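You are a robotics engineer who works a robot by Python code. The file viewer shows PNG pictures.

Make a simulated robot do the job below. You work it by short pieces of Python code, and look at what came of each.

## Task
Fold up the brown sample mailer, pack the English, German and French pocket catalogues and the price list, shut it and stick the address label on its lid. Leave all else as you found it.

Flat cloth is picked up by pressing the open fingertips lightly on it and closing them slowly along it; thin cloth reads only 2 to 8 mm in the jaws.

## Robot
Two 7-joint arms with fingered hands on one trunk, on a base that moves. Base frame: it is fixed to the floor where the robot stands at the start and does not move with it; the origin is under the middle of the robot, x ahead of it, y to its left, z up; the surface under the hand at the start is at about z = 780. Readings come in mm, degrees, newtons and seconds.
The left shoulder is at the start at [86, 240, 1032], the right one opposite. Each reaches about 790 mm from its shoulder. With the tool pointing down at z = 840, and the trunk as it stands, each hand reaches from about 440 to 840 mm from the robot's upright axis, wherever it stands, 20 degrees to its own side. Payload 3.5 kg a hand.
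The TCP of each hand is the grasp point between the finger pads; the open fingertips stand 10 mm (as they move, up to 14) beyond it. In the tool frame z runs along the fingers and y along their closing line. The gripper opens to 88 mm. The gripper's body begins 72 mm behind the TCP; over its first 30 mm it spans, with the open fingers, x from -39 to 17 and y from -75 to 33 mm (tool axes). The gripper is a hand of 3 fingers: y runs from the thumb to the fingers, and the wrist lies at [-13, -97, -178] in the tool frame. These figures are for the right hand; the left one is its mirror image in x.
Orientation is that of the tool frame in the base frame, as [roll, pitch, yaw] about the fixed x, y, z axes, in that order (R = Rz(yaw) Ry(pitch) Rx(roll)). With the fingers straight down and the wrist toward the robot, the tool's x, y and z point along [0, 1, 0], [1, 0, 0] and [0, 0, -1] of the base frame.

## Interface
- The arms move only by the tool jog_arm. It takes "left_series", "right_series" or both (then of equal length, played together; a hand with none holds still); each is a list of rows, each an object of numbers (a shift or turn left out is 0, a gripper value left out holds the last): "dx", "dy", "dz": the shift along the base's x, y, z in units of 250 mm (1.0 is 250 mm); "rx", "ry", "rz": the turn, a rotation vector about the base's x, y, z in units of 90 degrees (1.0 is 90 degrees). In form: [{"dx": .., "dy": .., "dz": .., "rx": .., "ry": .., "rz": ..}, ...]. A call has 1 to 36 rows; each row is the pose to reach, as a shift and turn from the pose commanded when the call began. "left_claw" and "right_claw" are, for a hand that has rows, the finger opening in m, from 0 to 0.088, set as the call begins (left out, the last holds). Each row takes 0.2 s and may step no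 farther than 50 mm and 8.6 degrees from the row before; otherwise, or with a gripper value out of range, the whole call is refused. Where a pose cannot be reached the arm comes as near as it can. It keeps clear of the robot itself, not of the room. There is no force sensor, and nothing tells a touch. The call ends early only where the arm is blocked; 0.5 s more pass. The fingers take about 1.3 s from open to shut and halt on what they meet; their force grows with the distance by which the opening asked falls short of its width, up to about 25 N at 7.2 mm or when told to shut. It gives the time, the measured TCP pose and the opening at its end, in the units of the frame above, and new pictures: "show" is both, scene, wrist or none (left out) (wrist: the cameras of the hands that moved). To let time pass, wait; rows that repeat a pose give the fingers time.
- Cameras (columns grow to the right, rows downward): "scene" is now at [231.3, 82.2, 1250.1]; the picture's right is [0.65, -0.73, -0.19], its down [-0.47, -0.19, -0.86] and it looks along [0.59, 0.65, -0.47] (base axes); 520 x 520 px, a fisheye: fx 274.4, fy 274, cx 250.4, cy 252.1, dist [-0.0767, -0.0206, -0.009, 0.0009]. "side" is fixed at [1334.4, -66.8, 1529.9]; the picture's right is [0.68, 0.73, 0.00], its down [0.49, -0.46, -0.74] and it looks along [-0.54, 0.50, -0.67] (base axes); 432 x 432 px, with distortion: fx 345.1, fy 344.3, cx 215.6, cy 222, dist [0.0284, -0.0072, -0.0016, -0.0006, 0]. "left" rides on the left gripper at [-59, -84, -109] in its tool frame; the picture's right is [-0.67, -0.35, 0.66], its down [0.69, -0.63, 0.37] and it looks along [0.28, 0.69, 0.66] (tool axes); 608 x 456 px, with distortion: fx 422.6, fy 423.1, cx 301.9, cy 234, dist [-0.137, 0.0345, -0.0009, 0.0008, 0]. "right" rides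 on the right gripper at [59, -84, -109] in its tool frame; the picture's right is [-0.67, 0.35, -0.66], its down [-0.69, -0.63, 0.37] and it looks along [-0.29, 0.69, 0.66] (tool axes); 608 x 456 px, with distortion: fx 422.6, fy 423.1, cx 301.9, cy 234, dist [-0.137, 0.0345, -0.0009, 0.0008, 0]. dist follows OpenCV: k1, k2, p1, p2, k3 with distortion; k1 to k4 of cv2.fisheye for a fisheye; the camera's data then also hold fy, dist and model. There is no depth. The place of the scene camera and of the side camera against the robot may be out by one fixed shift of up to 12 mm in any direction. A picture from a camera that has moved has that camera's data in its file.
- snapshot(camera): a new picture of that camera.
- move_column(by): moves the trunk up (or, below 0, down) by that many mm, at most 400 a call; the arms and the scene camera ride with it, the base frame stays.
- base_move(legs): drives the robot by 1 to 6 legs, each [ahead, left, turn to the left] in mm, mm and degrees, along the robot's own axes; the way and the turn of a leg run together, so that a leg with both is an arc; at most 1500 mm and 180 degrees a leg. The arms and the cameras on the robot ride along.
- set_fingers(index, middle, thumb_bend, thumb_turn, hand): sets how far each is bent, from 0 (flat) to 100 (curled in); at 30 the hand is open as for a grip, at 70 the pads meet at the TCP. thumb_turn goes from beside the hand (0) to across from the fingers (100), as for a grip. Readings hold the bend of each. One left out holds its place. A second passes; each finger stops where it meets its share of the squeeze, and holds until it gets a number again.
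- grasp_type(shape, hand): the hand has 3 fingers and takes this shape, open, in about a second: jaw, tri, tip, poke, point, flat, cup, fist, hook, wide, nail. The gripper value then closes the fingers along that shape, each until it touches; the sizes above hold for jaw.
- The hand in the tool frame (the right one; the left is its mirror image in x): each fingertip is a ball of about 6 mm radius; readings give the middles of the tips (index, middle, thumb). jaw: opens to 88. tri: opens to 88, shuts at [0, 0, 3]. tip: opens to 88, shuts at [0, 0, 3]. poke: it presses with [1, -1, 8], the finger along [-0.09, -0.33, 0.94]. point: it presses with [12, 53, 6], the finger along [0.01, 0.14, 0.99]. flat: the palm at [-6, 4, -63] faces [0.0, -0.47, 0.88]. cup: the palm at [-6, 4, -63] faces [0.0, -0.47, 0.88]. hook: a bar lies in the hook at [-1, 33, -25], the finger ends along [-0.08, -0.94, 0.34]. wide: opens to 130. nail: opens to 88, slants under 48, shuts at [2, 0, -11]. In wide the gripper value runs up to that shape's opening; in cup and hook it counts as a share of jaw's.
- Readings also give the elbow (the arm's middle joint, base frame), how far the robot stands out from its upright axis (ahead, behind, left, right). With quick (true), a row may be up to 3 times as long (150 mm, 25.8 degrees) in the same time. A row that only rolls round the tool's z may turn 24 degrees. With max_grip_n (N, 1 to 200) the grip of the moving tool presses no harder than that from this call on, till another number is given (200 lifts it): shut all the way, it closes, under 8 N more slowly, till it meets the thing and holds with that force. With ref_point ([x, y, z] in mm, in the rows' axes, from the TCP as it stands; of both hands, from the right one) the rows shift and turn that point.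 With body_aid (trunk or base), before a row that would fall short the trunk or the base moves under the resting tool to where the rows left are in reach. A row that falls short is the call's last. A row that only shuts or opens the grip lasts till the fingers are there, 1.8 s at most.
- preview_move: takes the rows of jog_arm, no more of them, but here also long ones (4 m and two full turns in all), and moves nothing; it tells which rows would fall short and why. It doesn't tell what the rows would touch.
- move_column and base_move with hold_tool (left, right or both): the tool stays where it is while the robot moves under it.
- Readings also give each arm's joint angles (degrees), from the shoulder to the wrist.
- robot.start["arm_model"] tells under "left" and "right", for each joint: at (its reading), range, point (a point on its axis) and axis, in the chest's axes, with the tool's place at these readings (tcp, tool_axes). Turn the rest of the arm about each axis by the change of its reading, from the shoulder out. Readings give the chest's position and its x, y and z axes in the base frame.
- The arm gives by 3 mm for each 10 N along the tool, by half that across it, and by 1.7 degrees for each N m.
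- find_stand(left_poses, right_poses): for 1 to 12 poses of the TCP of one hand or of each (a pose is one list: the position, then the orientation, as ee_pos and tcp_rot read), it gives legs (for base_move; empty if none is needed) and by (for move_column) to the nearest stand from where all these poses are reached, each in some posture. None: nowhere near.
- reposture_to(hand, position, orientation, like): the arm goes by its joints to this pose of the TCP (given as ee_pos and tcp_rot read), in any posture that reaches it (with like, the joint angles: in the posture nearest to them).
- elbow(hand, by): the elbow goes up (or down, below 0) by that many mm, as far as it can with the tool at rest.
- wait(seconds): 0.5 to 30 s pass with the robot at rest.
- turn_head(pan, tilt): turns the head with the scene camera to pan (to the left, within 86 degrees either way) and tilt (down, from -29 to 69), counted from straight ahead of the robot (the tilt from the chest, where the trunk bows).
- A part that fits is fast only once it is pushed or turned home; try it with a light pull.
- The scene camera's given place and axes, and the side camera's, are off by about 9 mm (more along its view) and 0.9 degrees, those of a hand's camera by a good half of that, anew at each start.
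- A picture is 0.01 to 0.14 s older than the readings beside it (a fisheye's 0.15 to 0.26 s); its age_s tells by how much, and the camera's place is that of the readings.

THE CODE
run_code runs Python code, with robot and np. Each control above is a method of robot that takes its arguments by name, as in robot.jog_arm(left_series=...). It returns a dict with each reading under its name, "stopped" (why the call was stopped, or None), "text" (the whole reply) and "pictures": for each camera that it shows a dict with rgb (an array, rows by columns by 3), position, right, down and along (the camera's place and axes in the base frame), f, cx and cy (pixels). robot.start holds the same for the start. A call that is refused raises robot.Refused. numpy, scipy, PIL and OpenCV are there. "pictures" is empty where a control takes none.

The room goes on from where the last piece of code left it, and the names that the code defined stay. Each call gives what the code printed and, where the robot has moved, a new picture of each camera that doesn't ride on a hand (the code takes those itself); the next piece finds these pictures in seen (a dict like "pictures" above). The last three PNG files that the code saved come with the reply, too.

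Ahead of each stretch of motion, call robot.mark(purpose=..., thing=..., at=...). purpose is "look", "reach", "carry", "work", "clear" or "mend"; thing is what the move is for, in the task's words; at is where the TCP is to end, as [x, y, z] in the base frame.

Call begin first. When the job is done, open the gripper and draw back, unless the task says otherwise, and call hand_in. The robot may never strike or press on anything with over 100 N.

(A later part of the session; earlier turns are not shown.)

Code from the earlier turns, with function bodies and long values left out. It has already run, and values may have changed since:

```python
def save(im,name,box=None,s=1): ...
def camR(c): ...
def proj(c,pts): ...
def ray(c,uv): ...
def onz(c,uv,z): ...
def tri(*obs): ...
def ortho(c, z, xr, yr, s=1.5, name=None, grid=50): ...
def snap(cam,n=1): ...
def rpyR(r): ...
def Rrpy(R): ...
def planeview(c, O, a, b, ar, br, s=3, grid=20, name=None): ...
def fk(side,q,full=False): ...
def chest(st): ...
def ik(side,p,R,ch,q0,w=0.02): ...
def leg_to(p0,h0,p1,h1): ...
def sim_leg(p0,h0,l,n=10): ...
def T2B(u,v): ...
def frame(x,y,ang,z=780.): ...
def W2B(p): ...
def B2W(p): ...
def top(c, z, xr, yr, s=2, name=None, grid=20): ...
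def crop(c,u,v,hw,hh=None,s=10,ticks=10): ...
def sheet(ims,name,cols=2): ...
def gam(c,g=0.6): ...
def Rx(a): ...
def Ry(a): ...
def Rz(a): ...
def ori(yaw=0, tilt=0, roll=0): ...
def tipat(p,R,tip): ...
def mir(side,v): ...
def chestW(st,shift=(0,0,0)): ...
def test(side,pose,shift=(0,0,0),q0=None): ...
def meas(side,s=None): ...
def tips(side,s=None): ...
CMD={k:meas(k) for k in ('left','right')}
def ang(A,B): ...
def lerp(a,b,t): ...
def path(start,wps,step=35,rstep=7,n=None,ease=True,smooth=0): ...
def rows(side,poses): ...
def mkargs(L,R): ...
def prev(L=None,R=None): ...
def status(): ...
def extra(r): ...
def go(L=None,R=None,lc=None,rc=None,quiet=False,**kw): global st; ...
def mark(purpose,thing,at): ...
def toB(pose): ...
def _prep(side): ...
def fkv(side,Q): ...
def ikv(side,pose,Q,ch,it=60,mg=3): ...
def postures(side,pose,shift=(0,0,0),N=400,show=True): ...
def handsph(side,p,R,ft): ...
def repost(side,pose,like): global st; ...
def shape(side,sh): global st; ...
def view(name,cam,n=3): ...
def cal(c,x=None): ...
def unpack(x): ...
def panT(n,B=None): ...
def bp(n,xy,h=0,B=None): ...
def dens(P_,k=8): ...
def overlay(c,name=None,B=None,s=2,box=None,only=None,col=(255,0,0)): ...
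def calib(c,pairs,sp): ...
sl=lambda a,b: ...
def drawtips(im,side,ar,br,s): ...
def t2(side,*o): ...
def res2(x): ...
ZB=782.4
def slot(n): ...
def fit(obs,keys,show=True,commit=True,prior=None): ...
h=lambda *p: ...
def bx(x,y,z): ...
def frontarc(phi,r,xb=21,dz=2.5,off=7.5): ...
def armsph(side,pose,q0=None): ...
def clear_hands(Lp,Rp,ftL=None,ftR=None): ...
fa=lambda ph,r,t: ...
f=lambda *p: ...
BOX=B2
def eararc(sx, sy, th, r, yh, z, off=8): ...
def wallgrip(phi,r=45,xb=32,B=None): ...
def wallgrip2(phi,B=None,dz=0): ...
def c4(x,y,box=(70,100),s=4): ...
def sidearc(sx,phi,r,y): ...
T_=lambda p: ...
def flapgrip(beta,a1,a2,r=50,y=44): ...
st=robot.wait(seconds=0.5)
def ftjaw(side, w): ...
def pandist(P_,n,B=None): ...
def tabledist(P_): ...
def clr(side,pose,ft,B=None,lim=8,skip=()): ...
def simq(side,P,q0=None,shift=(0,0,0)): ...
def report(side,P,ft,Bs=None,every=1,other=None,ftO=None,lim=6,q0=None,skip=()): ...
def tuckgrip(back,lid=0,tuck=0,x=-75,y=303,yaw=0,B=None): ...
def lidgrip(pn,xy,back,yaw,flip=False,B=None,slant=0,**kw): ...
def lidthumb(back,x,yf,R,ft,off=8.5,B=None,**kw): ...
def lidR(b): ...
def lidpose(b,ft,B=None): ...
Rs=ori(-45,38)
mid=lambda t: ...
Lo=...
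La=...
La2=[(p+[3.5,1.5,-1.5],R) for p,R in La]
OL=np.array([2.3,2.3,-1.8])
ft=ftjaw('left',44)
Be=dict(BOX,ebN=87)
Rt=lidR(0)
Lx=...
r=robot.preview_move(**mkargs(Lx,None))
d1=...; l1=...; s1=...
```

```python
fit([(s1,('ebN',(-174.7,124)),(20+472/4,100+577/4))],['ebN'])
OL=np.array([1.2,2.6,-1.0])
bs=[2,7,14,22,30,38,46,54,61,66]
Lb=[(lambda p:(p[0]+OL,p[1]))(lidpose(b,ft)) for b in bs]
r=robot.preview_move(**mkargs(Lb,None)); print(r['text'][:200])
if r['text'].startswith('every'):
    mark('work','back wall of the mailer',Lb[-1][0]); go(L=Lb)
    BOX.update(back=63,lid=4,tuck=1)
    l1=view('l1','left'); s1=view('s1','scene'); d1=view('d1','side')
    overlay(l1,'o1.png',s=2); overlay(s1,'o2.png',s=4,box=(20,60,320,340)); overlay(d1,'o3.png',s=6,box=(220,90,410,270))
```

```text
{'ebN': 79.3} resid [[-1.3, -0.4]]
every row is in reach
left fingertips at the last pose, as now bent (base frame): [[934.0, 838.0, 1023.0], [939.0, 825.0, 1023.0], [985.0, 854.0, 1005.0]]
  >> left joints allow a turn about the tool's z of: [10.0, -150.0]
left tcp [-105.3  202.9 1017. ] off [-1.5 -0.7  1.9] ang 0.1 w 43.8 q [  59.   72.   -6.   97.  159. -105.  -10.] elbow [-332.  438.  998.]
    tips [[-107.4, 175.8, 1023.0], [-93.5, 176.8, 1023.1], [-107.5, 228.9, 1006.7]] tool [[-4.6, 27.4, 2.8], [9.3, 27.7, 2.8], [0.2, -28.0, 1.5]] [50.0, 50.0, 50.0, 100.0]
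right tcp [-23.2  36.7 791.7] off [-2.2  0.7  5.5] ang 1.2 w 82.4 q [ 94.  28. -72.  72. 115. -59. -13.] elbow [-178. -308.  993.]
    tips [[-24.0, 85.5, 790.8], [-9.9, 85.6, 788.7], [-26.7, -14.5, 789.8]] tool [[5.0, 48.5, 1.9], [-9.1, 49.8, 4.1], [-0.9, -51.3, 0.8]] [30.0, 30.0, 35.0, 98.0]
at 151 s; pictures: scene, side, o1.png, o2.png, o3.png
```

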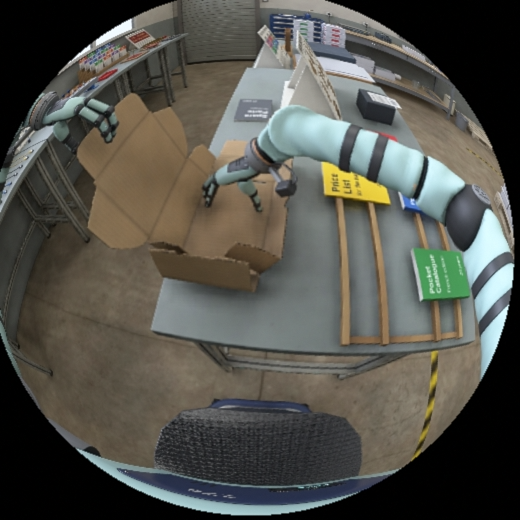

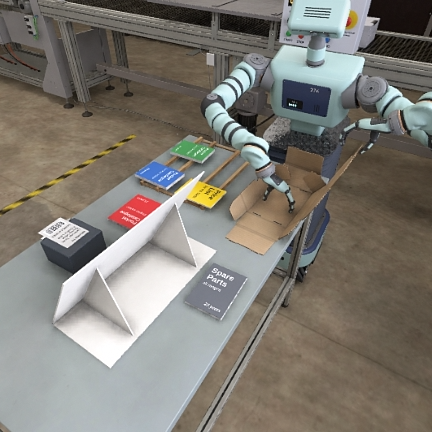

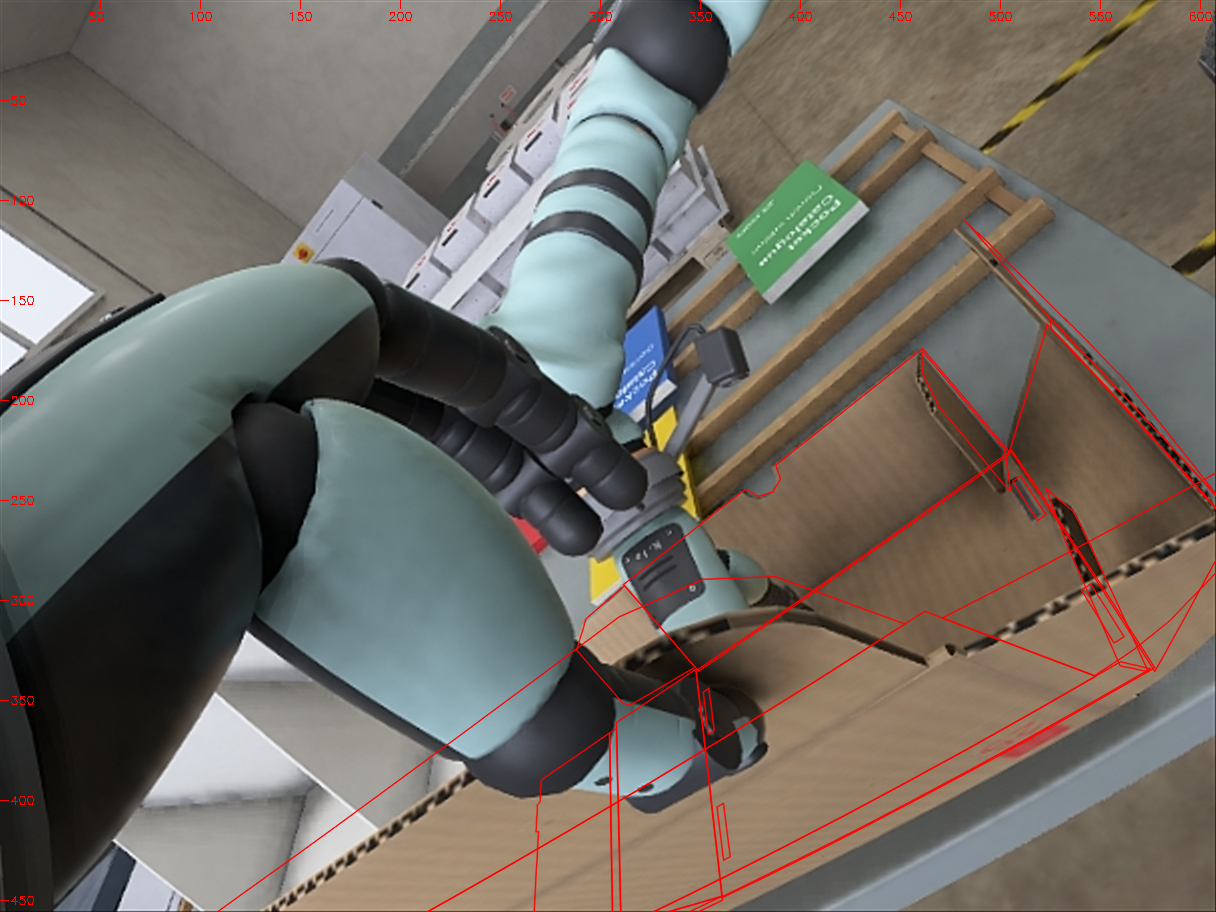

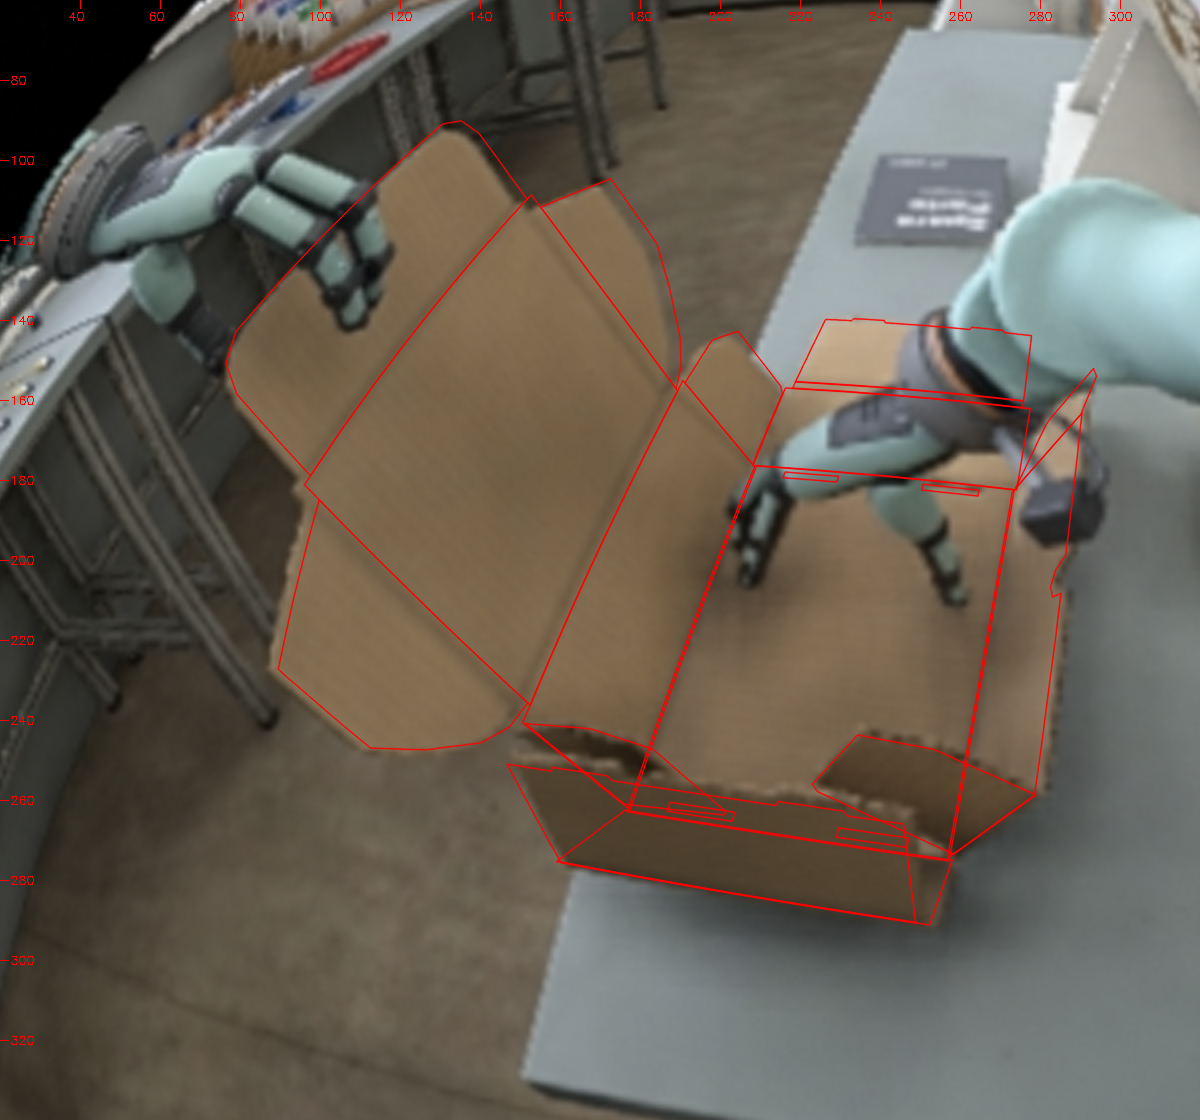

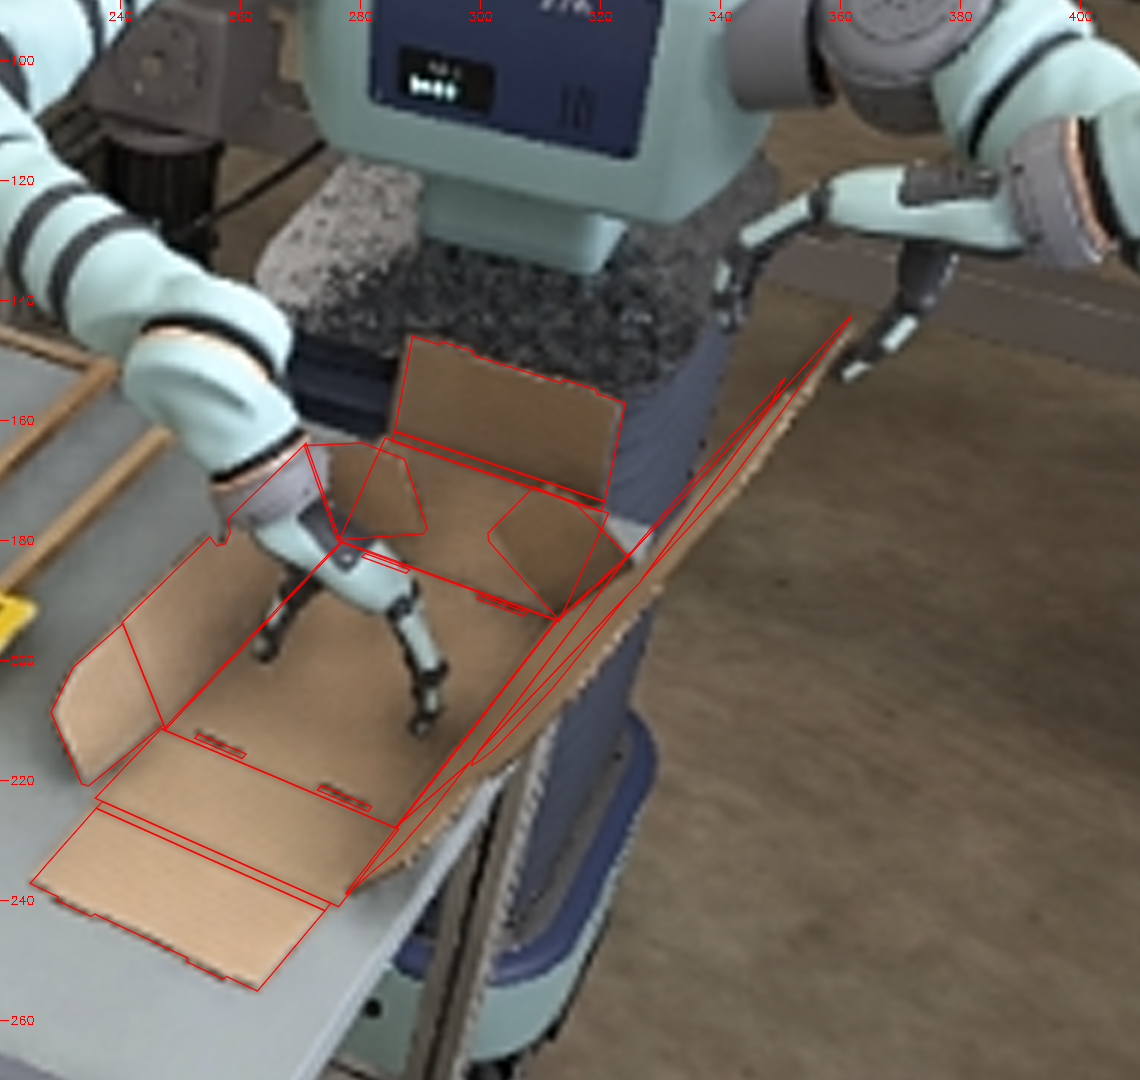

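```python
c2=lambda x,y:(20+x/4,60+y/4)
fit([(s1,('back',(-108.2,141.3)),c2(512,728)),(s1,('lid',(-99.5,280.8)),c2(294,489)),(s1,('lid',(99.5,280.8)),c2(524,201)),(s1,('dF',(160,252)),c2(604,186)),
     (l1,('lid',(-99.5,280.8)),h(950,648)),(s1,('tuck',(84,342)),c2(455,130)),(s1,('dN',(-160,252)),c2(270,669))],['back','lid','tuck'])
def toflat(P_,n,B=None):
    T=panT(n,B); return (np.asarray(P_)-T[:3,3])@T[:3,:3]
print(toflat(tips('left'),'tuck').round(1))
overlay(l1,'o1.png',s=2); overlay(s1,'o2.png',s=4,box=(20,60,320,340))
```

```text
{'back': 55.9, 'lid': 11.4, 'tuck': 7.9} resid [[-0.4, -0.5], [0.4, 0.9], [-0.9, 0.4], [-1.0, -0.1], [-1.1, 0.3], [-0.6, -1.3], [-0.1, 1.4]]
[[-70.  325.   47. ]
 [-56.3 325.6  45. ]
 [-74.3 322.8  -8.4]]
at 151 s; pictures: o1.png, o2.png
```

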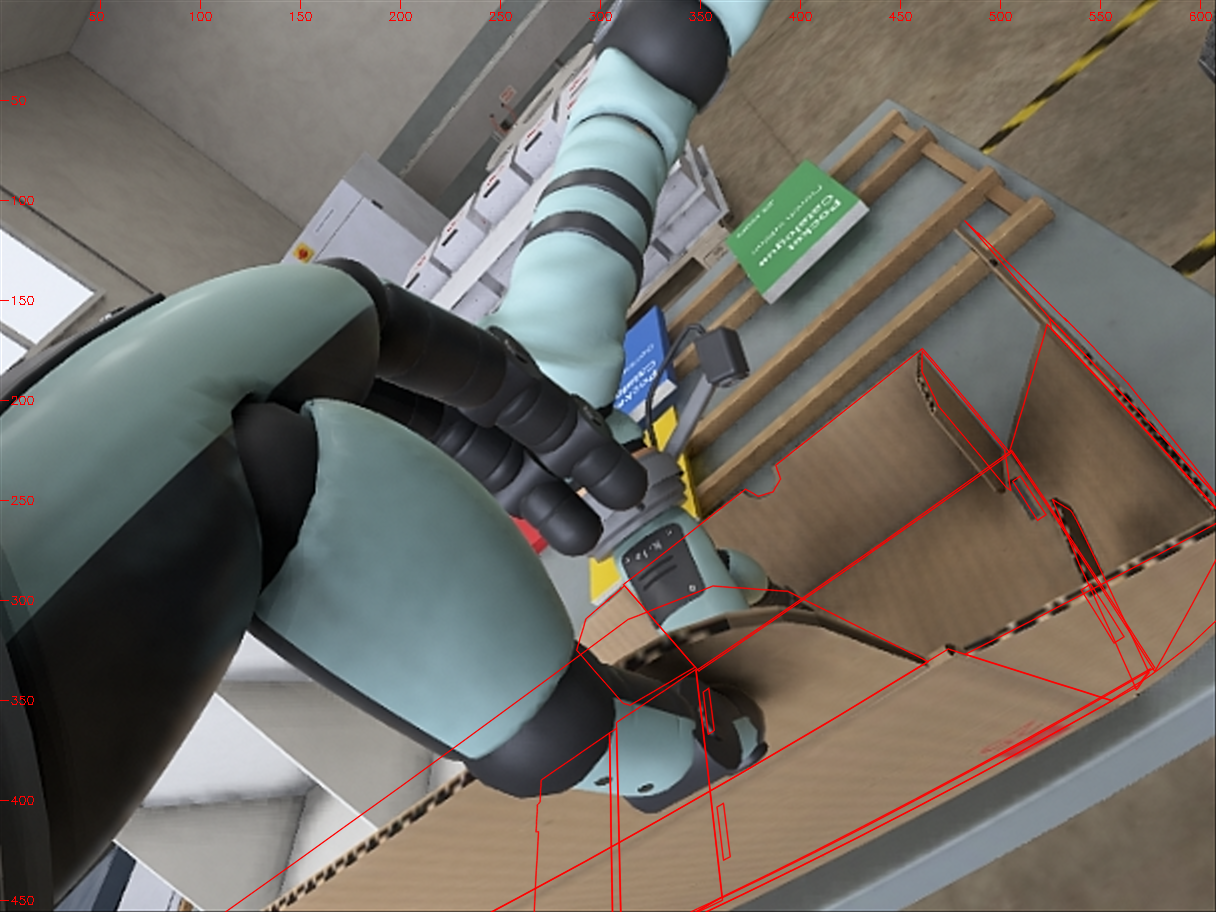

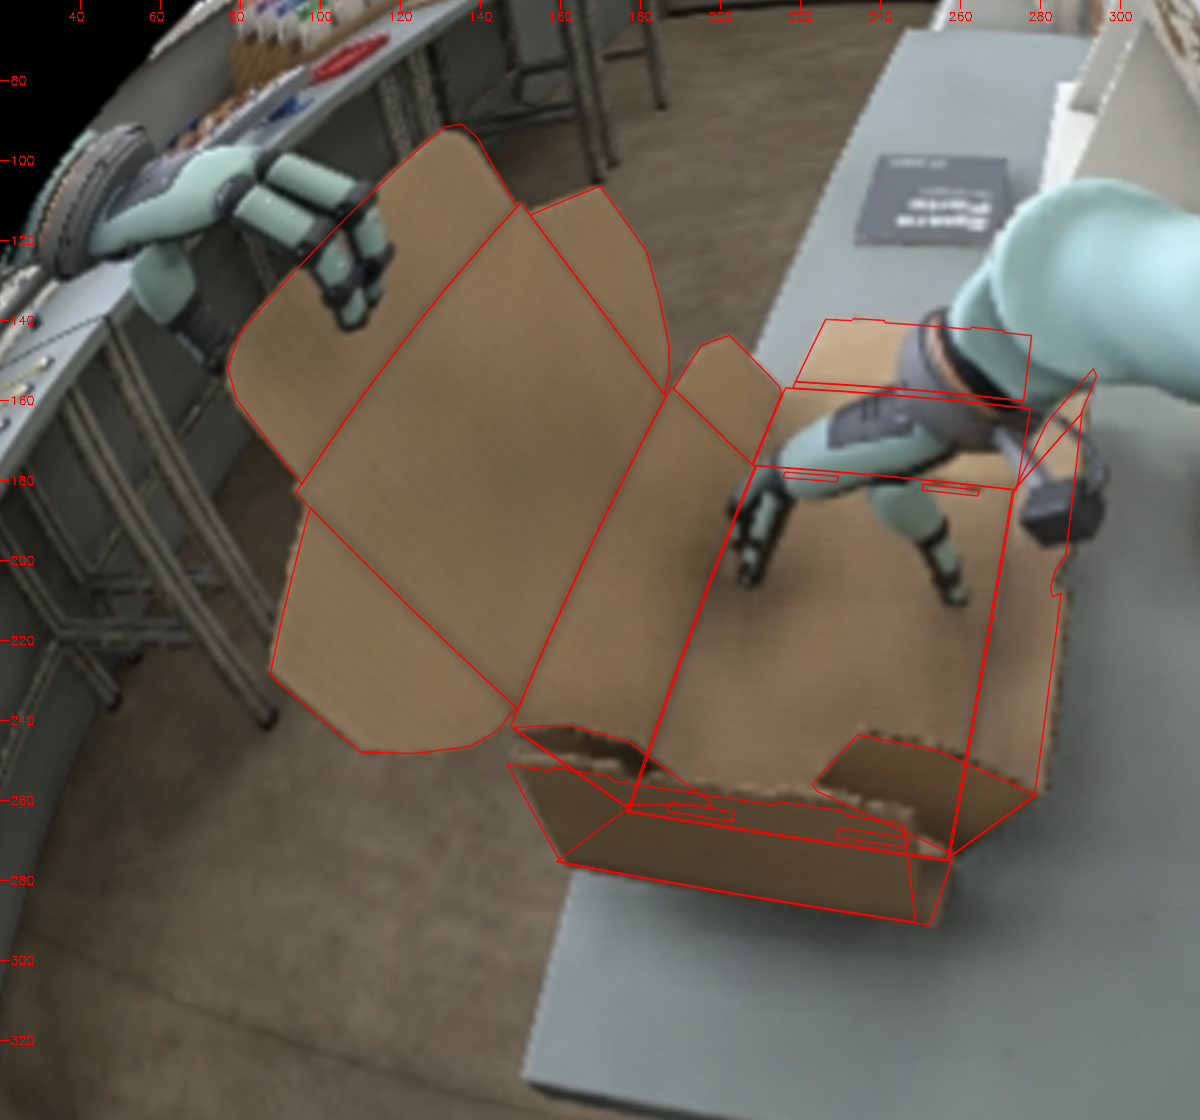

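```python
BOX.update(back=56.5,lid=11,tuck=5)
print(toflat(tips('left'),'tuck').round(1), CMD['left'][0]-meas('left')[0])
def Rpush(psi,pitch=0,roll=0):
    # left hand lying flat: pointing along psi (deg in the box frame), pitched down, y of the tool to the left of that
    a=np.radians(psi+BOX['a']); p=np.radians(pitch)
    z=np.array([np.cos(a)*np.cos(p),np.sin(a)*np.cos(p),-np.sin(p)]); y=np.array([-np.sin(a),np.cos(a),0])
    return np.c_[np.cross(y,z),y,z]@Rz(roll)
ft0=ftjaw('left',0)
B42=dict(BOX,back=40,lid=1,tuck=0); B90=dict(BOX,back=90,lid=1,tuck=0,front=90)
qn=np.array(st['left_joint angles'])
for psi in (-90,-75,-60):
  for pitch,roll in ((0,0),(10,0),(0,-25),(10,-25),(0,25)):
    R=Rpush(psi,pitch,roll); a=(bx(-88,135,32),R); b=(bx(-88,82,32),R)
    P=path(CMD['left'],[(bx(-95,330,160),ori(-70,40)),(bx(-90,220,50),R),a,b]); qs=simq('left',P)
    print(psi,pitch,roll,len(P),clr('left',a,ft0,B42,8),clr('left',b,ft0,B90,8),qs[-1][0].round(),'err %.0f'%max(x[1] for x in qs),qs[-1][2].round())
```

```text
[[-70.  322.4  47.6]
 [-56.3 323.1  45.7]
 [-74.3 322.9  -7.8]] [ 1.5  0.7 -1.9]
-90 0 0 24 ['back:i_tip:3', 'lid:i_tip:3', 'dN:t_tip:8'] ['back:t_tip:0'] [ 14.  13.  19. 108. 120. -83.  44.] err 13 [-485.  255.  734.]
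-90 10 0 23 ['back:i_tip:3', 'lid:i_tip:3', 'dN:cam:7'] ['back:i_tip:-0'] [ 15.  15.  19. 113. 112. -85.  48.] err 11 [-479.  266.  738.]
-90 0 -25 27 ['back:t_tip:4', 'lid:t_tip:4', 'dN:t_tip:5'] ['back:t_tip:0'] [ 12.  35.   5. 113. 114. -68.  71.] err 13 [-485.  355.  779.]
-90 10 -25 26 ['back:t_tip:4', 'lid:t_tip:4', 'dN:cam:3'] ['back:t_tip:-0'] [ 14.  35.   7. 118. 105. -75.  80.] err 11 [-476.  353.  779.]
-90 0 25 22 ['back:i_tip:2', 'lid:i_tip:1'] ['back:t_tip:0'] [  22.   -1.   32.  100.  132. -102.   23.] err 13 [-452.  184.  729.]
-75 0 0 25 ['back:i_tip:4', 'lid:i_tip:4', 'dN:t_tip:7'] ['back:t_tip:-2'] [  6.   8.  16. 118. 104. -65.  42.] err 13 [-530.  231.  730.]
-75 10 0 24 ['back:i_tip:4', 'lid:i_tip:4', 'dN:t_tip:8'] ['back:t_tip:-1'] [ 10.   4.  21. 123.  95. -78.  51.] err 13 [-512.  210.  727.]
-75 0 -25 28 ['back:t_tip:3', 'lid:t_tip:3', 'dN:cam:1'] ['back:t_tip:-1'] [  6.  26.   8. 123.  92. -60.  82.] err 13 [-526.  318.  758.]
-75 10 -25 27 ['back:t_tip:3', 'lid:t_tip:3', 'dN:cam:2'] ['back:t_tip:-2'] [  9.  22.  11. 128.  85. -75.  92.] err 11 [-509.  300.  749.]
-75 0 25 22 ['back:i_tip:2', 'lid:i_tip:2'] ['back:t_tip:-1'] [ 17. -12.  35. 110. 120. -92.  16.] err 13 [-482.  134.  730.]
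-60 0 0 26 ['back:t_tip:4', 'lid:i_tip:5', 'dN:t_tip:8'] ['back:t_tip:-3'] [  6. -17.  25. 126.  88. -71.  41.] err 12 [-535.  107.  737.]
-60 10 0 25 ['back:t_tip:5', 'lid:i_tip:5', 'dN:t3:7'] ['back:t_tip:-3', 'ebN:t3:8'] [  6. -12.  22. 131.  77. -74.  50.] err 13 [-534.  129.  732.]
-60 0 -25 29 ['back:t_tip:2', 'lid:t_tip:3', 'dN:t3:5'] ['back:t_tip:-3'] [  3.   1.  14. 132.  72. -70.  88.] err 13 [-548.  196.  729.]
-60 10 -25 28 ['back:t_tip:2', 'lid:t_tip:3', 'dN:t3:2'] ['back:t_tip:-3'] [  7.   1.  14. 136.  66. -83.  96.] err 11 [-528.  196.  727.]
-60 0 25 23 ['back:i_tip:3', 'lid:i_tip:3'] ['back:t_tip:-3'] [ 10. -20.  32. 117. 109. -76.   5.] err 12 [-516.   92.  739.]
at 151 s; pictures: none, as the robot has not moved
```

```python
fL=np.array([[-4.8,48.6,2.1],[9.3,49.6,2.9],[0,-50,1]]); fR=np.array([[5,48.5,1.9],[-9.3,49.8,3],[0,-50,1]])
def tobox(P_): return (np.asarray(P_)-[BOX['x'],BOX['y'],ZB])@Rz(BOX['a'])
def span_pose(side,T,F,lean,ft):
    """pose with the thumb tip at T and the middle of the finger tips toward F (box frame), F exact; lean: wanted direction of the tool's z"""
    T=bx(*T); F=bx(*F); f=(ft[0]+ft[1])/2; u=f-ft[2]; u/=np.linalg.norm(u)
    U=(F-T)/np.linalg.norm(F-T); Z=Rz(BOX['a'])@np.asarray(lean,float); Z=Z-U*(Z@U); Z/=np.linalg.norm(Z)
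    z=np.array([0,0,1.]); z=z-u*(z@u); z/=np.linalg.norm(z)
    R=np.c_[np.cross(U,Z),U,Z]@np.c_[np.cross(u,z),u,z].T
    return (F-R@f,R)
def thumb_on_outer(beta,z,sx=-1,off=7.5):
    b=np.radians(beta); r=(z+1+off*np.cos(b))/np.sin(b); return sx*(109.7+r*np.cos(b)+off*np.sin(b))
def leftcorner(beta,zt,Xf,zf,pitch,Yf=78.6,Xt=None):
    Xt=thumb_on_outer(beta,zt) if Xt is None else Xt; d2=99.1**2-(Xt-Xf)**2-(zt-zf)**2
    Yt=Yf-np.sqrt(max(d2,0)); u=np.array([Xf-Xt,Yf-Yt]); u/=np.linalg.norm(u); p=np.radians(pitch)
    return span_pose('left',(Xt,Yt,zt),(Xf,Yf,zf),(u[1]*np.cos(p),-u[0]*np.cos(p),-np.sin(p)),fL),Yt
q0=[14,20,15,110,118,-80,44]
for Xf,zf,pitch in ((-48,42,10),(-48,42,20),(-44,45,15),(-52,40,15)):
    print(Xf,zf,pitch); q=q0
    for beta,zt in ((44,18),(48,22),(55,28),(65,36),(78,46),(89,52)):
        B=dict(B90,outN=beta,ebN=max(79,beta)); pose,Yt=leftcorner(beta,zt,Xf,zf,pitch)
        q,e,el=simq('left',[pose],q)[0]
        print('  ',beta,'thumb',tobox(pose[0]+pose[1]@fL[2]).round(),clr('left',pose,fL,B,9),q.round(),'%.0f'%e,el.round())
```

```text
-48 42 10
   44 thumb [-140.   51.   18.] ['back:i_tip:-1', 'outN:t3:-3'] [  5.  -1.  18. 122.  99. -67.  25.] 0 [-536.  187.  727.]
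   48 thumb [-141.   49.   22.] ['back:i_tip:-1', 'outN:t3:-3'] [  5.  -1.  18. 124.  96. -67.  29.] 0 [-539.  186.  727.]
   55 thumb [-139.   42.   28.] ['back:i_tip:-1', 'outN:t3:-1'] [  4.  -4.  16. 128.  87. -66.  36.] 0 [-545.  170.  729.]
   65 thumb [-135.   32.   36.] ['back:i_tip:-1', 'outN:t1:-1', 'spN:t1:5'] [  2.  -9.  14. 133.  74. -65.  44.] 0 [-552.  140.  733.]
   78 thumb [-127.   19.   46.] ['back:i_tip:-1', 'ebN:t_tip:1', 'outN:t_tip:0', 'spN:t1:7'] [  1. -19.  11. 137.  59. -65.  53.] 0 [-555.   88.  745.]
   89 thumb [-118.    9.   52.] ['back:i_tip:-0', 'ebN:t_tip:1', 'outN:t_tip:0', 'dN:thenar:8'] [ -3. -20.   3. 139.  40. -58.  63.] 0 [-569.   81.  751.]
-48 42 20
   44 thumb [-140.   51.   18.] ['back:i_tip:-2', 'outN:t3:-5'] [  5.   2.  16. 128.  87. -67.  32.] 0 [-538.  201.  728.]
   48 thumb [-141.   49.   22.] ['back:i_tip:-2', 'outN:t3:-4'] [  5.   2.  15. 130.  83. -68.  37.] 0 [-538.  200.  728.]
   55 thumb [-139.   42.   28.] ['back:i_tip:-2', 'outN:t2:-4', 'spN:t2:6'] [  5.  -1.  14. 133.  75. -69.  45.] 0 [-540.  185.  728.]
   65 thumb [-135.   32.   36.] ['back:i_tip:-2', 'outN:t1:-6', 'spN:t1:-2', 'inN:t1:2'] [  4.  -6.  12. 137.  63. -72.  54.] 0 [-542.  155.  729.]
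   78 thumb [-127.   19.   46.] ['back:i_tip:-2', 'ebN:t_tip:1', 'outN:t_tip:0', 'spN:t1:3', 'inN:t1:6', 'dN:thenar:5'] [  4. -14.   8. 141.  48. -74.  65.] 0 [-543.  115.  736.]
   89 thumb [-118.    9.   52.] ['back:i_tip:-1', 'ebN:t_tip:1', 'outN:t_tip:0', 'dN:thenar:-1'] [  2. -12.   0. 141.  31. -68.  77.] 7 [-550.  117.  736.]
-44 45 15
   44 thumb [-139.   79.   18.] ['back:i_tip:-1', 'outN:t_tip:2'] [ 13.  12.  19. 113. 115. -80.  25.] 0 [-492.  253.  734.]
   48 thumb [-140.   79.   22.] ['back:i_tip:-1', 'outN:t_tip:2'] [ 13.  14.  18. 114. 114. -79.  29.] 0 [-491.  259.  735.]
   55 thumb [-139.   57.   28.] ['back:i_tip:-1', 'outN:t3:-3'] [  8.   6.  17. 125.  94. -71.  37.] 0 [-523.  218.  728.]
   65 thumb [-135.   41.   36.] ['back:i_tip:-2', 'outN:t3:-0', 'spN:t2:7'] [  5.  -1.  15. 132.  77. -68.  47.] 0 [-537.  182.  727.]
   78 thumb [-127.   25.   46.] ['back:i_tip:-1', 'ebN:t_tip:3', 'outN:t_tip:0', 'spN:t1:2', 'inN:t1:7'] [  4. -11.  11. 138.  59. -70.  58.] 0 [-543.  128.  733.]
   89 thumb [-118.   13.   52.] ['back:i_tip:-1', 'ebN:t_tip:1', 'outN:t_tip:0', 'dN:thenar:1'] [  2. -20.   7. 140.  44. -68.  63.] 0 [-549.   82.  746.]
-52 40 15
   44 thumb [-140.   39.   18.] ['back:i_tip:-2', 'outN:t2:-4', 'spN:t1:9'] [  1.  -6.  15. 130.  82. -62.  29.] 0 [-557.  160.  731.]
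   48 thumb [-141.   38.   22.] ['back:i_tip:-2', 'outN:t2:-3', 'spN:t1:6'] [  2.  -6.  14. 131.  79. -63.  34.] 0 [-556.  158.  731.]
   55 thumb [-139.   33.   28.] ['back:i_tip:-2', 'outN:t1:-5', 'spN:t1:2', 'inN:t1:6'] [  1.  -9.  14. 134.  72. -65.  41.] 0 [-557.  144.  733.]
   65 thumb [-135.   25.   36.] ['back:i_tip:-1', 'outN:t1:-2', 'spN:t1:-1', 'inN:t1:5'] [  1. -14.  12. 137.  62. -67.  49.] 0 [-556.  114.  738.]
   78 thumb [-127.   14.   46.] ['back:i_tip:-1', 'ebN:t_tip:0', 'outN:t_tip:0', 'spN:t1:7'] [ -0. -20.   7. 140.  47. -67.  59.] 0 [-559.   83.  748.]
   89 thumb [-118.    6.   52.] ['back:i_tip:-1', 'ebN:t_tip:1', 'outN:t_tip:0', 'dN:thenar:6'] [ -2. -20.  -1. 141.  30. -61.  71.] 3 [-568.   79.  751.]
at 151 s; pictures: none, as the robot has not moved
```

```python
for sh in ((0,0,110),(0,0,160),(-80,0,60)):
  print('shift',sh)
  for Xf,zf,pitch in ((-44,42,8),):
    for beta,zt in ((44,18),(65,36),(89,52)):
        pose,Yt=leftcorner(beta,zt,Xf,zf,pitch); Q,E=postures('left',pose,shift=sh,N=300,show=False)
        m=(Q[:,5]<0)&(Q[:,4]>0)&(Q[:,1]<88)&(E[:,1]>230)
        Q,E=Q[m],E[m]; o=np.argsort(E[:,1]); print(' ',beta,pose[0].round())
        for i in o[np.linspace(0,len(o)-1,3).astype(int)] if len(o) else []: print('     ',Q[i].round(),E[i].round())
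  for T,F,lean in (((-46,-100,48),(-20,-35,118),(0,1,-1)),((-46,-79,52),(-62,-20,130),(0,1,-1)),((-46,-79,52),(-60,15,79),(0,0.3,-1)),((-46,-75,75),(-93,0,30),(-0.3,0,-1))):
        pose=span_pose('right',T,F,lean,fR); Q,E=postures('right',pose,shift=sh,N=300,show=False)
        m=(Q[:,5]<0)&(Q[:,4]>0)&(Q[:,1]<88)&(E[:,1]<-300)
        Q,E=Q[m],E[m]; o=np.argsort(E[:,2]); print('  R',F,pose[0].round())
        for i in o[np.linspace(0,len(o)-1,2).astype(int)] if len(o) else []: print('     ',Q[i].round(),E[i].round())
print([k for k in st.keys()]); print(st['text'][-900:])
```

```text
shift (0, 0, 110)
  44 [-133.  128.  814.]
      [ 13.  11.  16.  88. 129. -82.   2.] [-493.  243.  841.]
      [ 11.  28.  -3.  88. 145. -62. -14.] [-496.  319.  868.]
      [ 13.  39. -16.  88. 161. -53. -28.] [-484.  363.  895.]
  65 [-133.  109.  823.]
      [ -1.  11.   2. 109. 103. -39.   9.] [-569.  242.  848.]
      [  3.  37. -19. 109. 153. -10. -39.] [-540.  355.  892.]
      [  3.  38. -20. 109. 161. -10. -46.] [-537.  360.  895.]
  89 [-125.   95.  831.]
      [ -5.  12. -11. 118.  21. -17.  84.] [-590.  241.  853.]
      [ -4.  18. -15. 118.   0. -16. 108.] [-582.  267.  858.]
      [  91.   44. -143.  119.    3. -122.  -83.] [-213.  302. 1091.]
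  R (-20, -35, 118) [-87. -24. 867.]
      [ 32.   5.  -6.  95. 101. -74. -36.] [-384. -300.  854.]
      [ 56.  45. -60.  96. 161. -20. -87.] [-278. -448.  976.]
  R (-62, -20, 130) [-106.   -5.  875.]
      [ 38.   8. -10.  85. 122. -85. -59.] [-353. -306.  867.]
      [ 54.  37. -52.  86. 161. -48. -94.] [-278. -415.  952.]
  R (-60, 15, 79) [-104.   13.  850.]
      [ 51.  13. -26.  91.  93. -89. -23.] [-292. -311.  905.]
      [ 101.   40. -104.   92.  161.  -18.  -76.] [-178. -357. 1142.]
  R (-93, 0, 30) [-121.   10.  836.]
shift (0, 0, 160)
  44 [-133.  128.  814.]
      [ 15.  13.  12.  76. 135. -82.  -9.] [-482.  251.  894.]
      [ 15.  32. -14.  76. 160. -63. -30.] [-475.  331.  926.]
      [ 15.  32. -14.  76. 161. -62. -30.] [-474.  333.  926.]
  65 [-133.  109.  823.]
      [  0.   9.   2.  98. 116. -41.  -7.] [-561.  231.  895.]
      [  3.  28. -16.  98. 151. -21. -38.] [-544.  318.  920.]
      [  3.  31. -19.  98. 161. -20. -47.] [-539.  330.  926.]
  89 [-125.   95.  831.]
      [ -4.  11. -12. 108.  45.  -7.  53.] [-586.  235.  901.]
      [ -3.  14. -14. 108.  13.  -5.  87.] [-583.  249.  903.]
      [  84.   39. -143.  109.    3. -121.  -80.] [-219.  287. 1100.]
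  R (-20, -35, 118) [-87. -24. 867.]
      [ 31.  10. -13.  86. 108. -66. -49.] [-383. -322.  905.]
      [ 50.  39. -57.  87. 161. -27. -91.] [-295. -429.  994.]
  R (-62, -20, 130) [-106.   -5.  875.]
      [ 37.   7. -12.  76. 125. -85. -69.] [-357. -304.  915.]
      [ 51.  32. -50.  77. 161. -55. -98.] [-291. -394.  977.]
  R (-60, 15, 79) [-104.   13.  850.]
      [ 47.  12. -27.  85.  91. -84. -32.] [-308. -306.  943.]
      [  93.   36. -102.   86.  161.  -19.  -82.] [-182. -351. 1150.]
  R (-93, 0, 30) [-121.   10.  836.]
shift (-80, 0, 60)
  44 [-133.  128.  814.]
      [ 27.  12.  19.  82. 123. -82.  11.] [-496.  243.  803.]
      [ 25.  38. -13.  82. 153. -53. -15.] [-497.  353.  851.]
      [ 27.  42. -19.  82. 161. -49. -21.] [-492.  367.  864.]
  65 [-133.  109.  823.]
      [ 14.  10.   7. 105.  88. -44.  29.] [-567.  236.  790.]
      [ 19.  45. -24. 106. 116.  -2.   7.] [-533.  381.  864.]
      [ 19.  46. -25. 106. 161.  -1. -38.] [-531.  384.  867.]
  89 [-125.   95.  831.]
      [ 11.  11.  -6. 115.  25. -31.  90.] [-584.  235.  790.]
      [ 105.   47. -144.  116.    1. -103.  -87.] [-283.  294. 1112.]
      [ 13.  25. -16. 116.   2. -30. 125.] [-566.  301.  810.]
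  R (-20, -35, 118) [-87. -24. 867.]
      [ 48.  10.  -5.  80. 106. -73. -35.] [-382. -304.  848.]
      [ 66.  42. -57.  81. 161. -31. -74.] [-318. -418.  958.]
  R (-62, -20, 130) [-106.   -5.  875.]
      [ 55.  17. -18.  69. 134. -78. -64.] [-348. -323.  878.]
      [ 64.  31. -45.  70. 161. -61. -83.] [-318. -375.  928.]
  R (-60, 15, 79) [-104.   13.  850.]
      [ 69.  19. -32.  72. 107. -82. -30.] [-302. -311.  933.]
      [100.  37. -93.  73. 161. -40. -65.] [-255. -341. 1090.]
  R (-93, 0, 30) [-121.   10.  836.]
['stopped', 'text', 't', 'left_ee_pos', 'left_tcp_rot', 'left_gripper_width', 'left_shape', 'left_bend', 'left_fingertips', 'left_joint angles', 'left_elbow', 'right_ee_pos', 'right_tcp_rot', 'right_gripper_width', 'right_shape', 'right_bend', 'right_fingertips', 'right_joint angles', 'right_elbow', "left joints allow a turn about the tool's z of", 'trunk travel left (down, up)', 'robot x, y, heading', 'stands out', 'chest position', 'chest axes', 'head pan, tilt', 'pictures']
aw
left_bend: [50.0, 50.0, 50.0, 100.0]
left_fingertips: [[-4.6, 27.4, 2.8], [9.3, 27.7, 2.8], [0.2, -28.0, 1.5]]
left_joint angles: [59.1, 72.5, -6.5, 97.1, 159.2, -105.3, -9.9]
left_elbow: [1120.2, 1129.4, 997.5]
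right_ee_pos: [826.3, 716.9, 791.7]
right_tcp_rot: [178.8, 0.1, 102.1]
right_gripper_width: 82.4
right_shape: jaw
right_bend: [30.0, 30.0, 35.0, 98.0]
right_fingertips: [[5.0, 48.5, 1.9], [-9.1, 49.8, 4.1], [-0.9, -51.3, 0.8]]
right_joint angles: [94.0, 28.5, -72.5, 71.6, 114.8, -59.3, -12.6]
right_elbow: [451.2, 763.9, 993.3]
left joints allow a turn about the tool's z of: [10.0, -150.0]
trunk travel left (down, up): [-125.0, 330.0]
robot x, y, heading: [567.3, 1235.9, -71.8]
stands out: [631.0, 256.0, 566.0, 319.0]
chest position: [587.1, 1181.8, 1038.2]
chest axes: [[0.2968, -0.9118, -0.2839], [0.9508, 0.3097, -0.0009], [0.0888, -0.2696, 0.9589]]
head pan, tilt: [5.0, 42.0]
at 151 s; pictures: none, as the robot has not moved
```

```python
for sh in ((0,0,0),(0,0,50),(0,0,90)):
  for Xf,zf,pitch in ((-39,45,8),(-39,45,14),(-39,52,12)):
    print('shift',sh,Xf,zf,pitch)
    for beta,zt in ((44,12),(60,30),(89,52)):
        pose,Yt=leftcorner(beta,zt,Xf,zf,pitch); Q,E=postures('left',pose,shift=sh,N=300,show=False)
        m=(Q[:,5]<0)&(Q[:,4]>-30)&(Q[:,1]<88)&(E[:,1]>235)&(E[:,2]<960)
        Q,E=Q[m],E[m]; i=np.argmin(np.abs(E[:,1]-270)) if len(Q) else None
        B=dict(B90,outN=beta,ebN=max(79,beta))
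        print('   ',beta,tobox(pose[0]+pose[1]@fL[2]).round(),(Q[i].round(),E[i].round()) if len(Q) else None,clr('left',pose,fL,B,7) if sh[2]==0 else '')
```

```text
shift (0, 0, 0) -39 45 8
    44 [-133.   79.   12.] (array([ 13.,  17.,  14., 106., 127., -72.,  13.]), array([-490.,  275.,  740.])) ['back:i_tip:-0', 'outN:t_tip:2']
    60 [-136.   67.   30.] (array([ 11.,   9.,  18., 116., 109., -74.,  34.]), array([-504.,  237.,  730.])) ['back:i_tip:-0', 'outN:t_tip:0']
    89 [-118.   19.   52.] (array([  1.,  17.,  -6., 136.,  31., -41.,  95.]), array([-557.,  268.,  742.])) ['back:i_tip:-0', 'ebN:t_tip:2', 'outN:t_tip:0']
shift (0, 0, 0) -39 45 14
    44 [-133.   79.   12.] (array([ 13.,  16.,  15., 110., 120., -73.,  16.]), array([-492.,  271.,  738.])) ['back:i_tip:-1', 'outN:t_tip:2']
    60 [-136.   67.   30.] (array([ 10.,  14.,  15., 119., 103., -70.,  36.]), array([-507.,  263.,  736.])) ['back:i_tip:-1', 'outN:t_tip:0']
    89 [-118.   19.   52.] (array([  3.,  18.,  -6., 138.,  32., -52.,  97.]), array([-544.,  271.,  741.])) ['back:i_tip:-1', 'ebN:t_tip:2', 'outN:t_tip:0', 'dN:thenar:2']
shift (0, 0, 0) -39 52 12
    44 [-130.   79.   14.] (array([ 13.,  16.,  15., 108., 125., -73.,  11.]), array([-489.,  268.,  738.])) ['back:i_tip:-1', 'lid:i_tip:6', 'outN:t_tip:0']
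    60 [-136.   79.   30.] (array([ 13.,  17.,  16., 113., 117., -75.,  28.]), array([-489.,  276.,  740.])) ['back:i_tip:-1', 'lid:i_tip:6', 'outN:t_tip:2']
    89 [-118.   19.   52.] (array([  2.,  19.,  -7., 137.,  27., -43.,  96.]), array([-550.,  279.,  745.])) ['back:i_tip:-1', 'lid:i_tip:5', 'ebN:t_tip:2', 'outN:t_tip:0', 'dN:thenar:3']
shift (0, 0, 50) -39 45 8
    44 [-133.   79.   12.] (array([ 12.,  16.,  12.,  97., 132., -74.,   3.]), array([-494.,  269.,  788.])) 
    60 [-136.   67.   30.] (array([  7.,  16.,  10., 108., 116., -62.,  18.]), array([-521.,  269.,  788.])) 
    89 [-118.   19.   52.] (array([ -2.,  17.,  -9., 128.,  30., -28.,  86.]), array([-573.,  267.,  796.])) 
shift (0, 0, 50) -39 45 14
    44 [-133.   79.   12.] (array([ 11.,  16.,  13., 101., 124., -73.,   5.]), array([-499.,  267.,  787.])) 
    60 [-136.   67.   30.] (array([  7.,  15.,  11., 112., 107., -64.,  23.]), array([-521.,  265.,  787.])) 
    89 [-118.   19.   52.] (array([ -0.,  19.,  -9., 131.,  28., -38.,  92.]), array([-564.,  275.,  796.])) 
shift (0, 0, 50) -39 52 12
    44 [-130.   79.   14.] (array([ 12.,  15.,  13.,  99., 129., -74.,   0.]), array([-494.,  264.,  786.])) 
    60 [-136.   79.   30.] (array([ 12.,  16.,  14., 105., 120., -75.,  17.]), array([-498.,  267.,  787.])) 
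    89 [-118.   19.   52.] (array([ -1.,  19., -10., 130.,  24., -31.,  89.]), array([-569.,  275.,  797.])) 
shift (0, 0, 90) -39 45 8
    44 [-133.   79.   12.] (array([ 13.,  17.,  10.,  89., 136., -75.,  -6.]), array([-491.,  270.,  828.])) 
    60 [-136.   67.   30.] (array([  7.,  14.,   9., 101., 120., -64.,   9.]), array([-521.,  261.,  826.])) 
    89 [-118.   19.   52.] (array([ -3.,  18., -11., 121.,  31., -19.,  79.]), array([-578.,  268.,  837.])) 
shift (0, 0, 90) -39 45 14
    44 [-133.   79.   12.] (array([ 11.,  17.,  10.,  94., 129., -72.,  -5.]), array([-499.,  272.,  829.])) 
    60 [-136.   67.   30.] (array([  6.,  22.,   4., 105., 115., -54.,   9.]), array([-526.,  294.,  838.])) 
    89 [-118.   19.   52.] (array([ -2.,  19., -11., 124.,  26., -28.,  86.]), array([-572.,  273.,  837.])) 
shift (0, 0, 90) -39 52 12
    44 [-130.   79.   14.] (array([ 13.,  14.,  12.,  91., 133., -77.,  -7.]), array([-492.,  260.,  825.])) 
    60 [-136.   79.   30.] (array([ 11.,  15.,  13.,  98., 123., -75.,   9.]), array([-499.,  264.,  826.])) 
    89 [-118.   19.   52.] (array([ -3.,  18., -11., 123.,  25., -21.,  81.]), array([-577.,  269.,  837.]))
at 151 s; pictures: none, as the robot has not moved
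```

```python
OL=np.array([1.4,1.2,-1.6]); Bst=dict(BOX,lid=0,tuck=0)
def lp2(t,dr=0,do=0):
    R=lidR(min(t,66)); n=panT('tuck',dict(Bst,back=min(t,66)))[:3,2]; ca=-R[:,2]@n; sa=np.sqrt(1-ca*ca)
    p=lidthumb(t,-74,320+dr,R,ft,off=(6.5+13*ca)/sa+1+do,B=Bst); return (p[0]+OL,p[1])
print(lp2(66)[0]-CMD['left'][0])
ths=[70,77,85,91,94,92,85,76,66,57,49,44]
La1=[lp2(t) for t in ths]+[lp2(42,14,2),lp2(41,38,6),lp2(40,52,10)]
report('left',La1,ft,[dict(Bst,back=max(t-9,37) if i<6 else t-3,lid=11 if i<6 else 3) for i,t in enumerate(ths+[40,40,40])],every=2)
r=robot.preview_move(**mkargs(La1,None)); print(r['text'][:200])
```

```text
[ 0.2 -1.4 -0.6]
0 [-105.  186. 1022.] ['tuck:t_tip:-2'] hands 188.0 [  62.   71.   -8.   98.  157. -104.   -8.] err 0
2 [-110.  124. 1038.] ['tuck:t_tip:-2'] hands 142.0 [ 69.  66. -14. 103. 150. -98.  -1.] err 0
4 [-113.   85. 1040.] ['tuck:t_tip:-2'] hands 114.0 [ 73.  63. -17. 106. 145. -94.   3.] err 0
6 [-110.  124. 1038.] ['tuck:t_tip:-1'] hands 142.0 [ 69.  67. -14. 103. 150. -98.  -1.] err 0
8 [-104.  202. 1014.] ['tuck:t3:-2'] hands 194.0 [  60.   72.   -8.   96.  159. -105.  -11.] err 0
10 [-96. 267. 978.] ['tuck:t3:-3'] hands 218.0 [  39.   70.    9.   91.  160. -100.  -24.] err 0
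12 [-92. 302. 965.] ['tuck:t_tip:-6'] hands 242.0 [  35.   65.   16.   86.  161. -103.  -26.] err 0
14 [-89. 342. 976.] [] hands 282.0 [  45.   53.   31.   77.  161. -132.   -4.] err 0
every row is in reach
left fingertips at the last pose, as now bent (base frame): [[1076.0, 861.0, 993.0], [1084.0, 849.0, 993.0], [1115.0, 882.0, 959.0]]
at 151 s; pictures: scene, side
```

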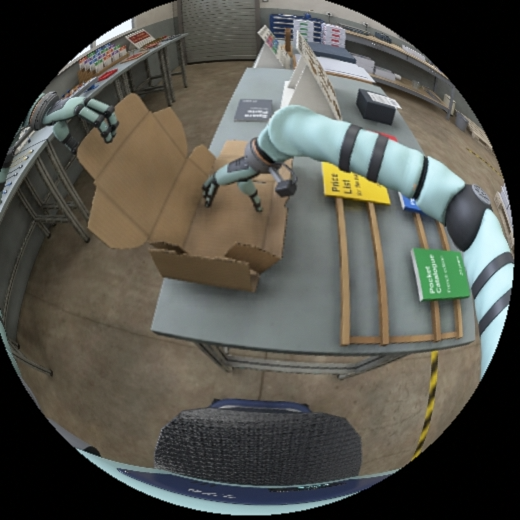

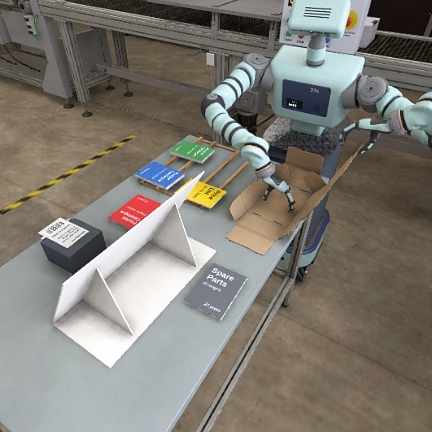

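```python
mark('work','back wall of the mailer',La1[4][0]); go(L=La1[:5])
BOX.update(back=84,lid=12,tuck=4)
l1=view('l1','left'); s1=view('s1','scene'); d1=view('d1','side')
overlay(l1,'o1.png',s=2); overlay(s1,'o2.png',s=4,box=(70,50,370,330)); overlay(d1,'o3.png',s=6,box=(220,90,410,270))
```

```text
>> left joints allow a turn about the tool's z of: [30.0, -170.0]
left tcp [-113.8   84.4 1042. ] off [-1.1 -0.4  2.4] ang 0.2 w 43.8 q [ 74.  63. -16. 107. 144. -94.   4.] elbow [-276.  394. 1004.]
    tips [[-115.9, 57.2, 1048.0], [-102.0, 58.2, 1048.2], [-116.0, 110.3, 1031.7]] tool [[-4.6, 27.4, 2.8], [9.3, 27.7, 2.8], [0.2, -28.0, 1.5]] [50.0, 50.0, 50.0, 100.0]
right tcp [-23.   36.4 791.4] off [-2.   0.4  5.2] ang 1.2 w 82.1 q [ 94.  29. -72.  72. 115. -59. -12.] elbow [-178. -308.  993.]
    tips [[-23.8, 85.2, 790.5], [-10.2, 85.7, 789.1], [-25.8, -13.7, 789.1]] tool [[5.0, 48.5, 1.9], [-8.5, 50.1, 3.4], [-1.4, -50.2, 1.3]] [30.0, 30.0, 35.0, 97.0]
at 154 s; pictures: scene, side, o1.png, o2.png, o3.png
```

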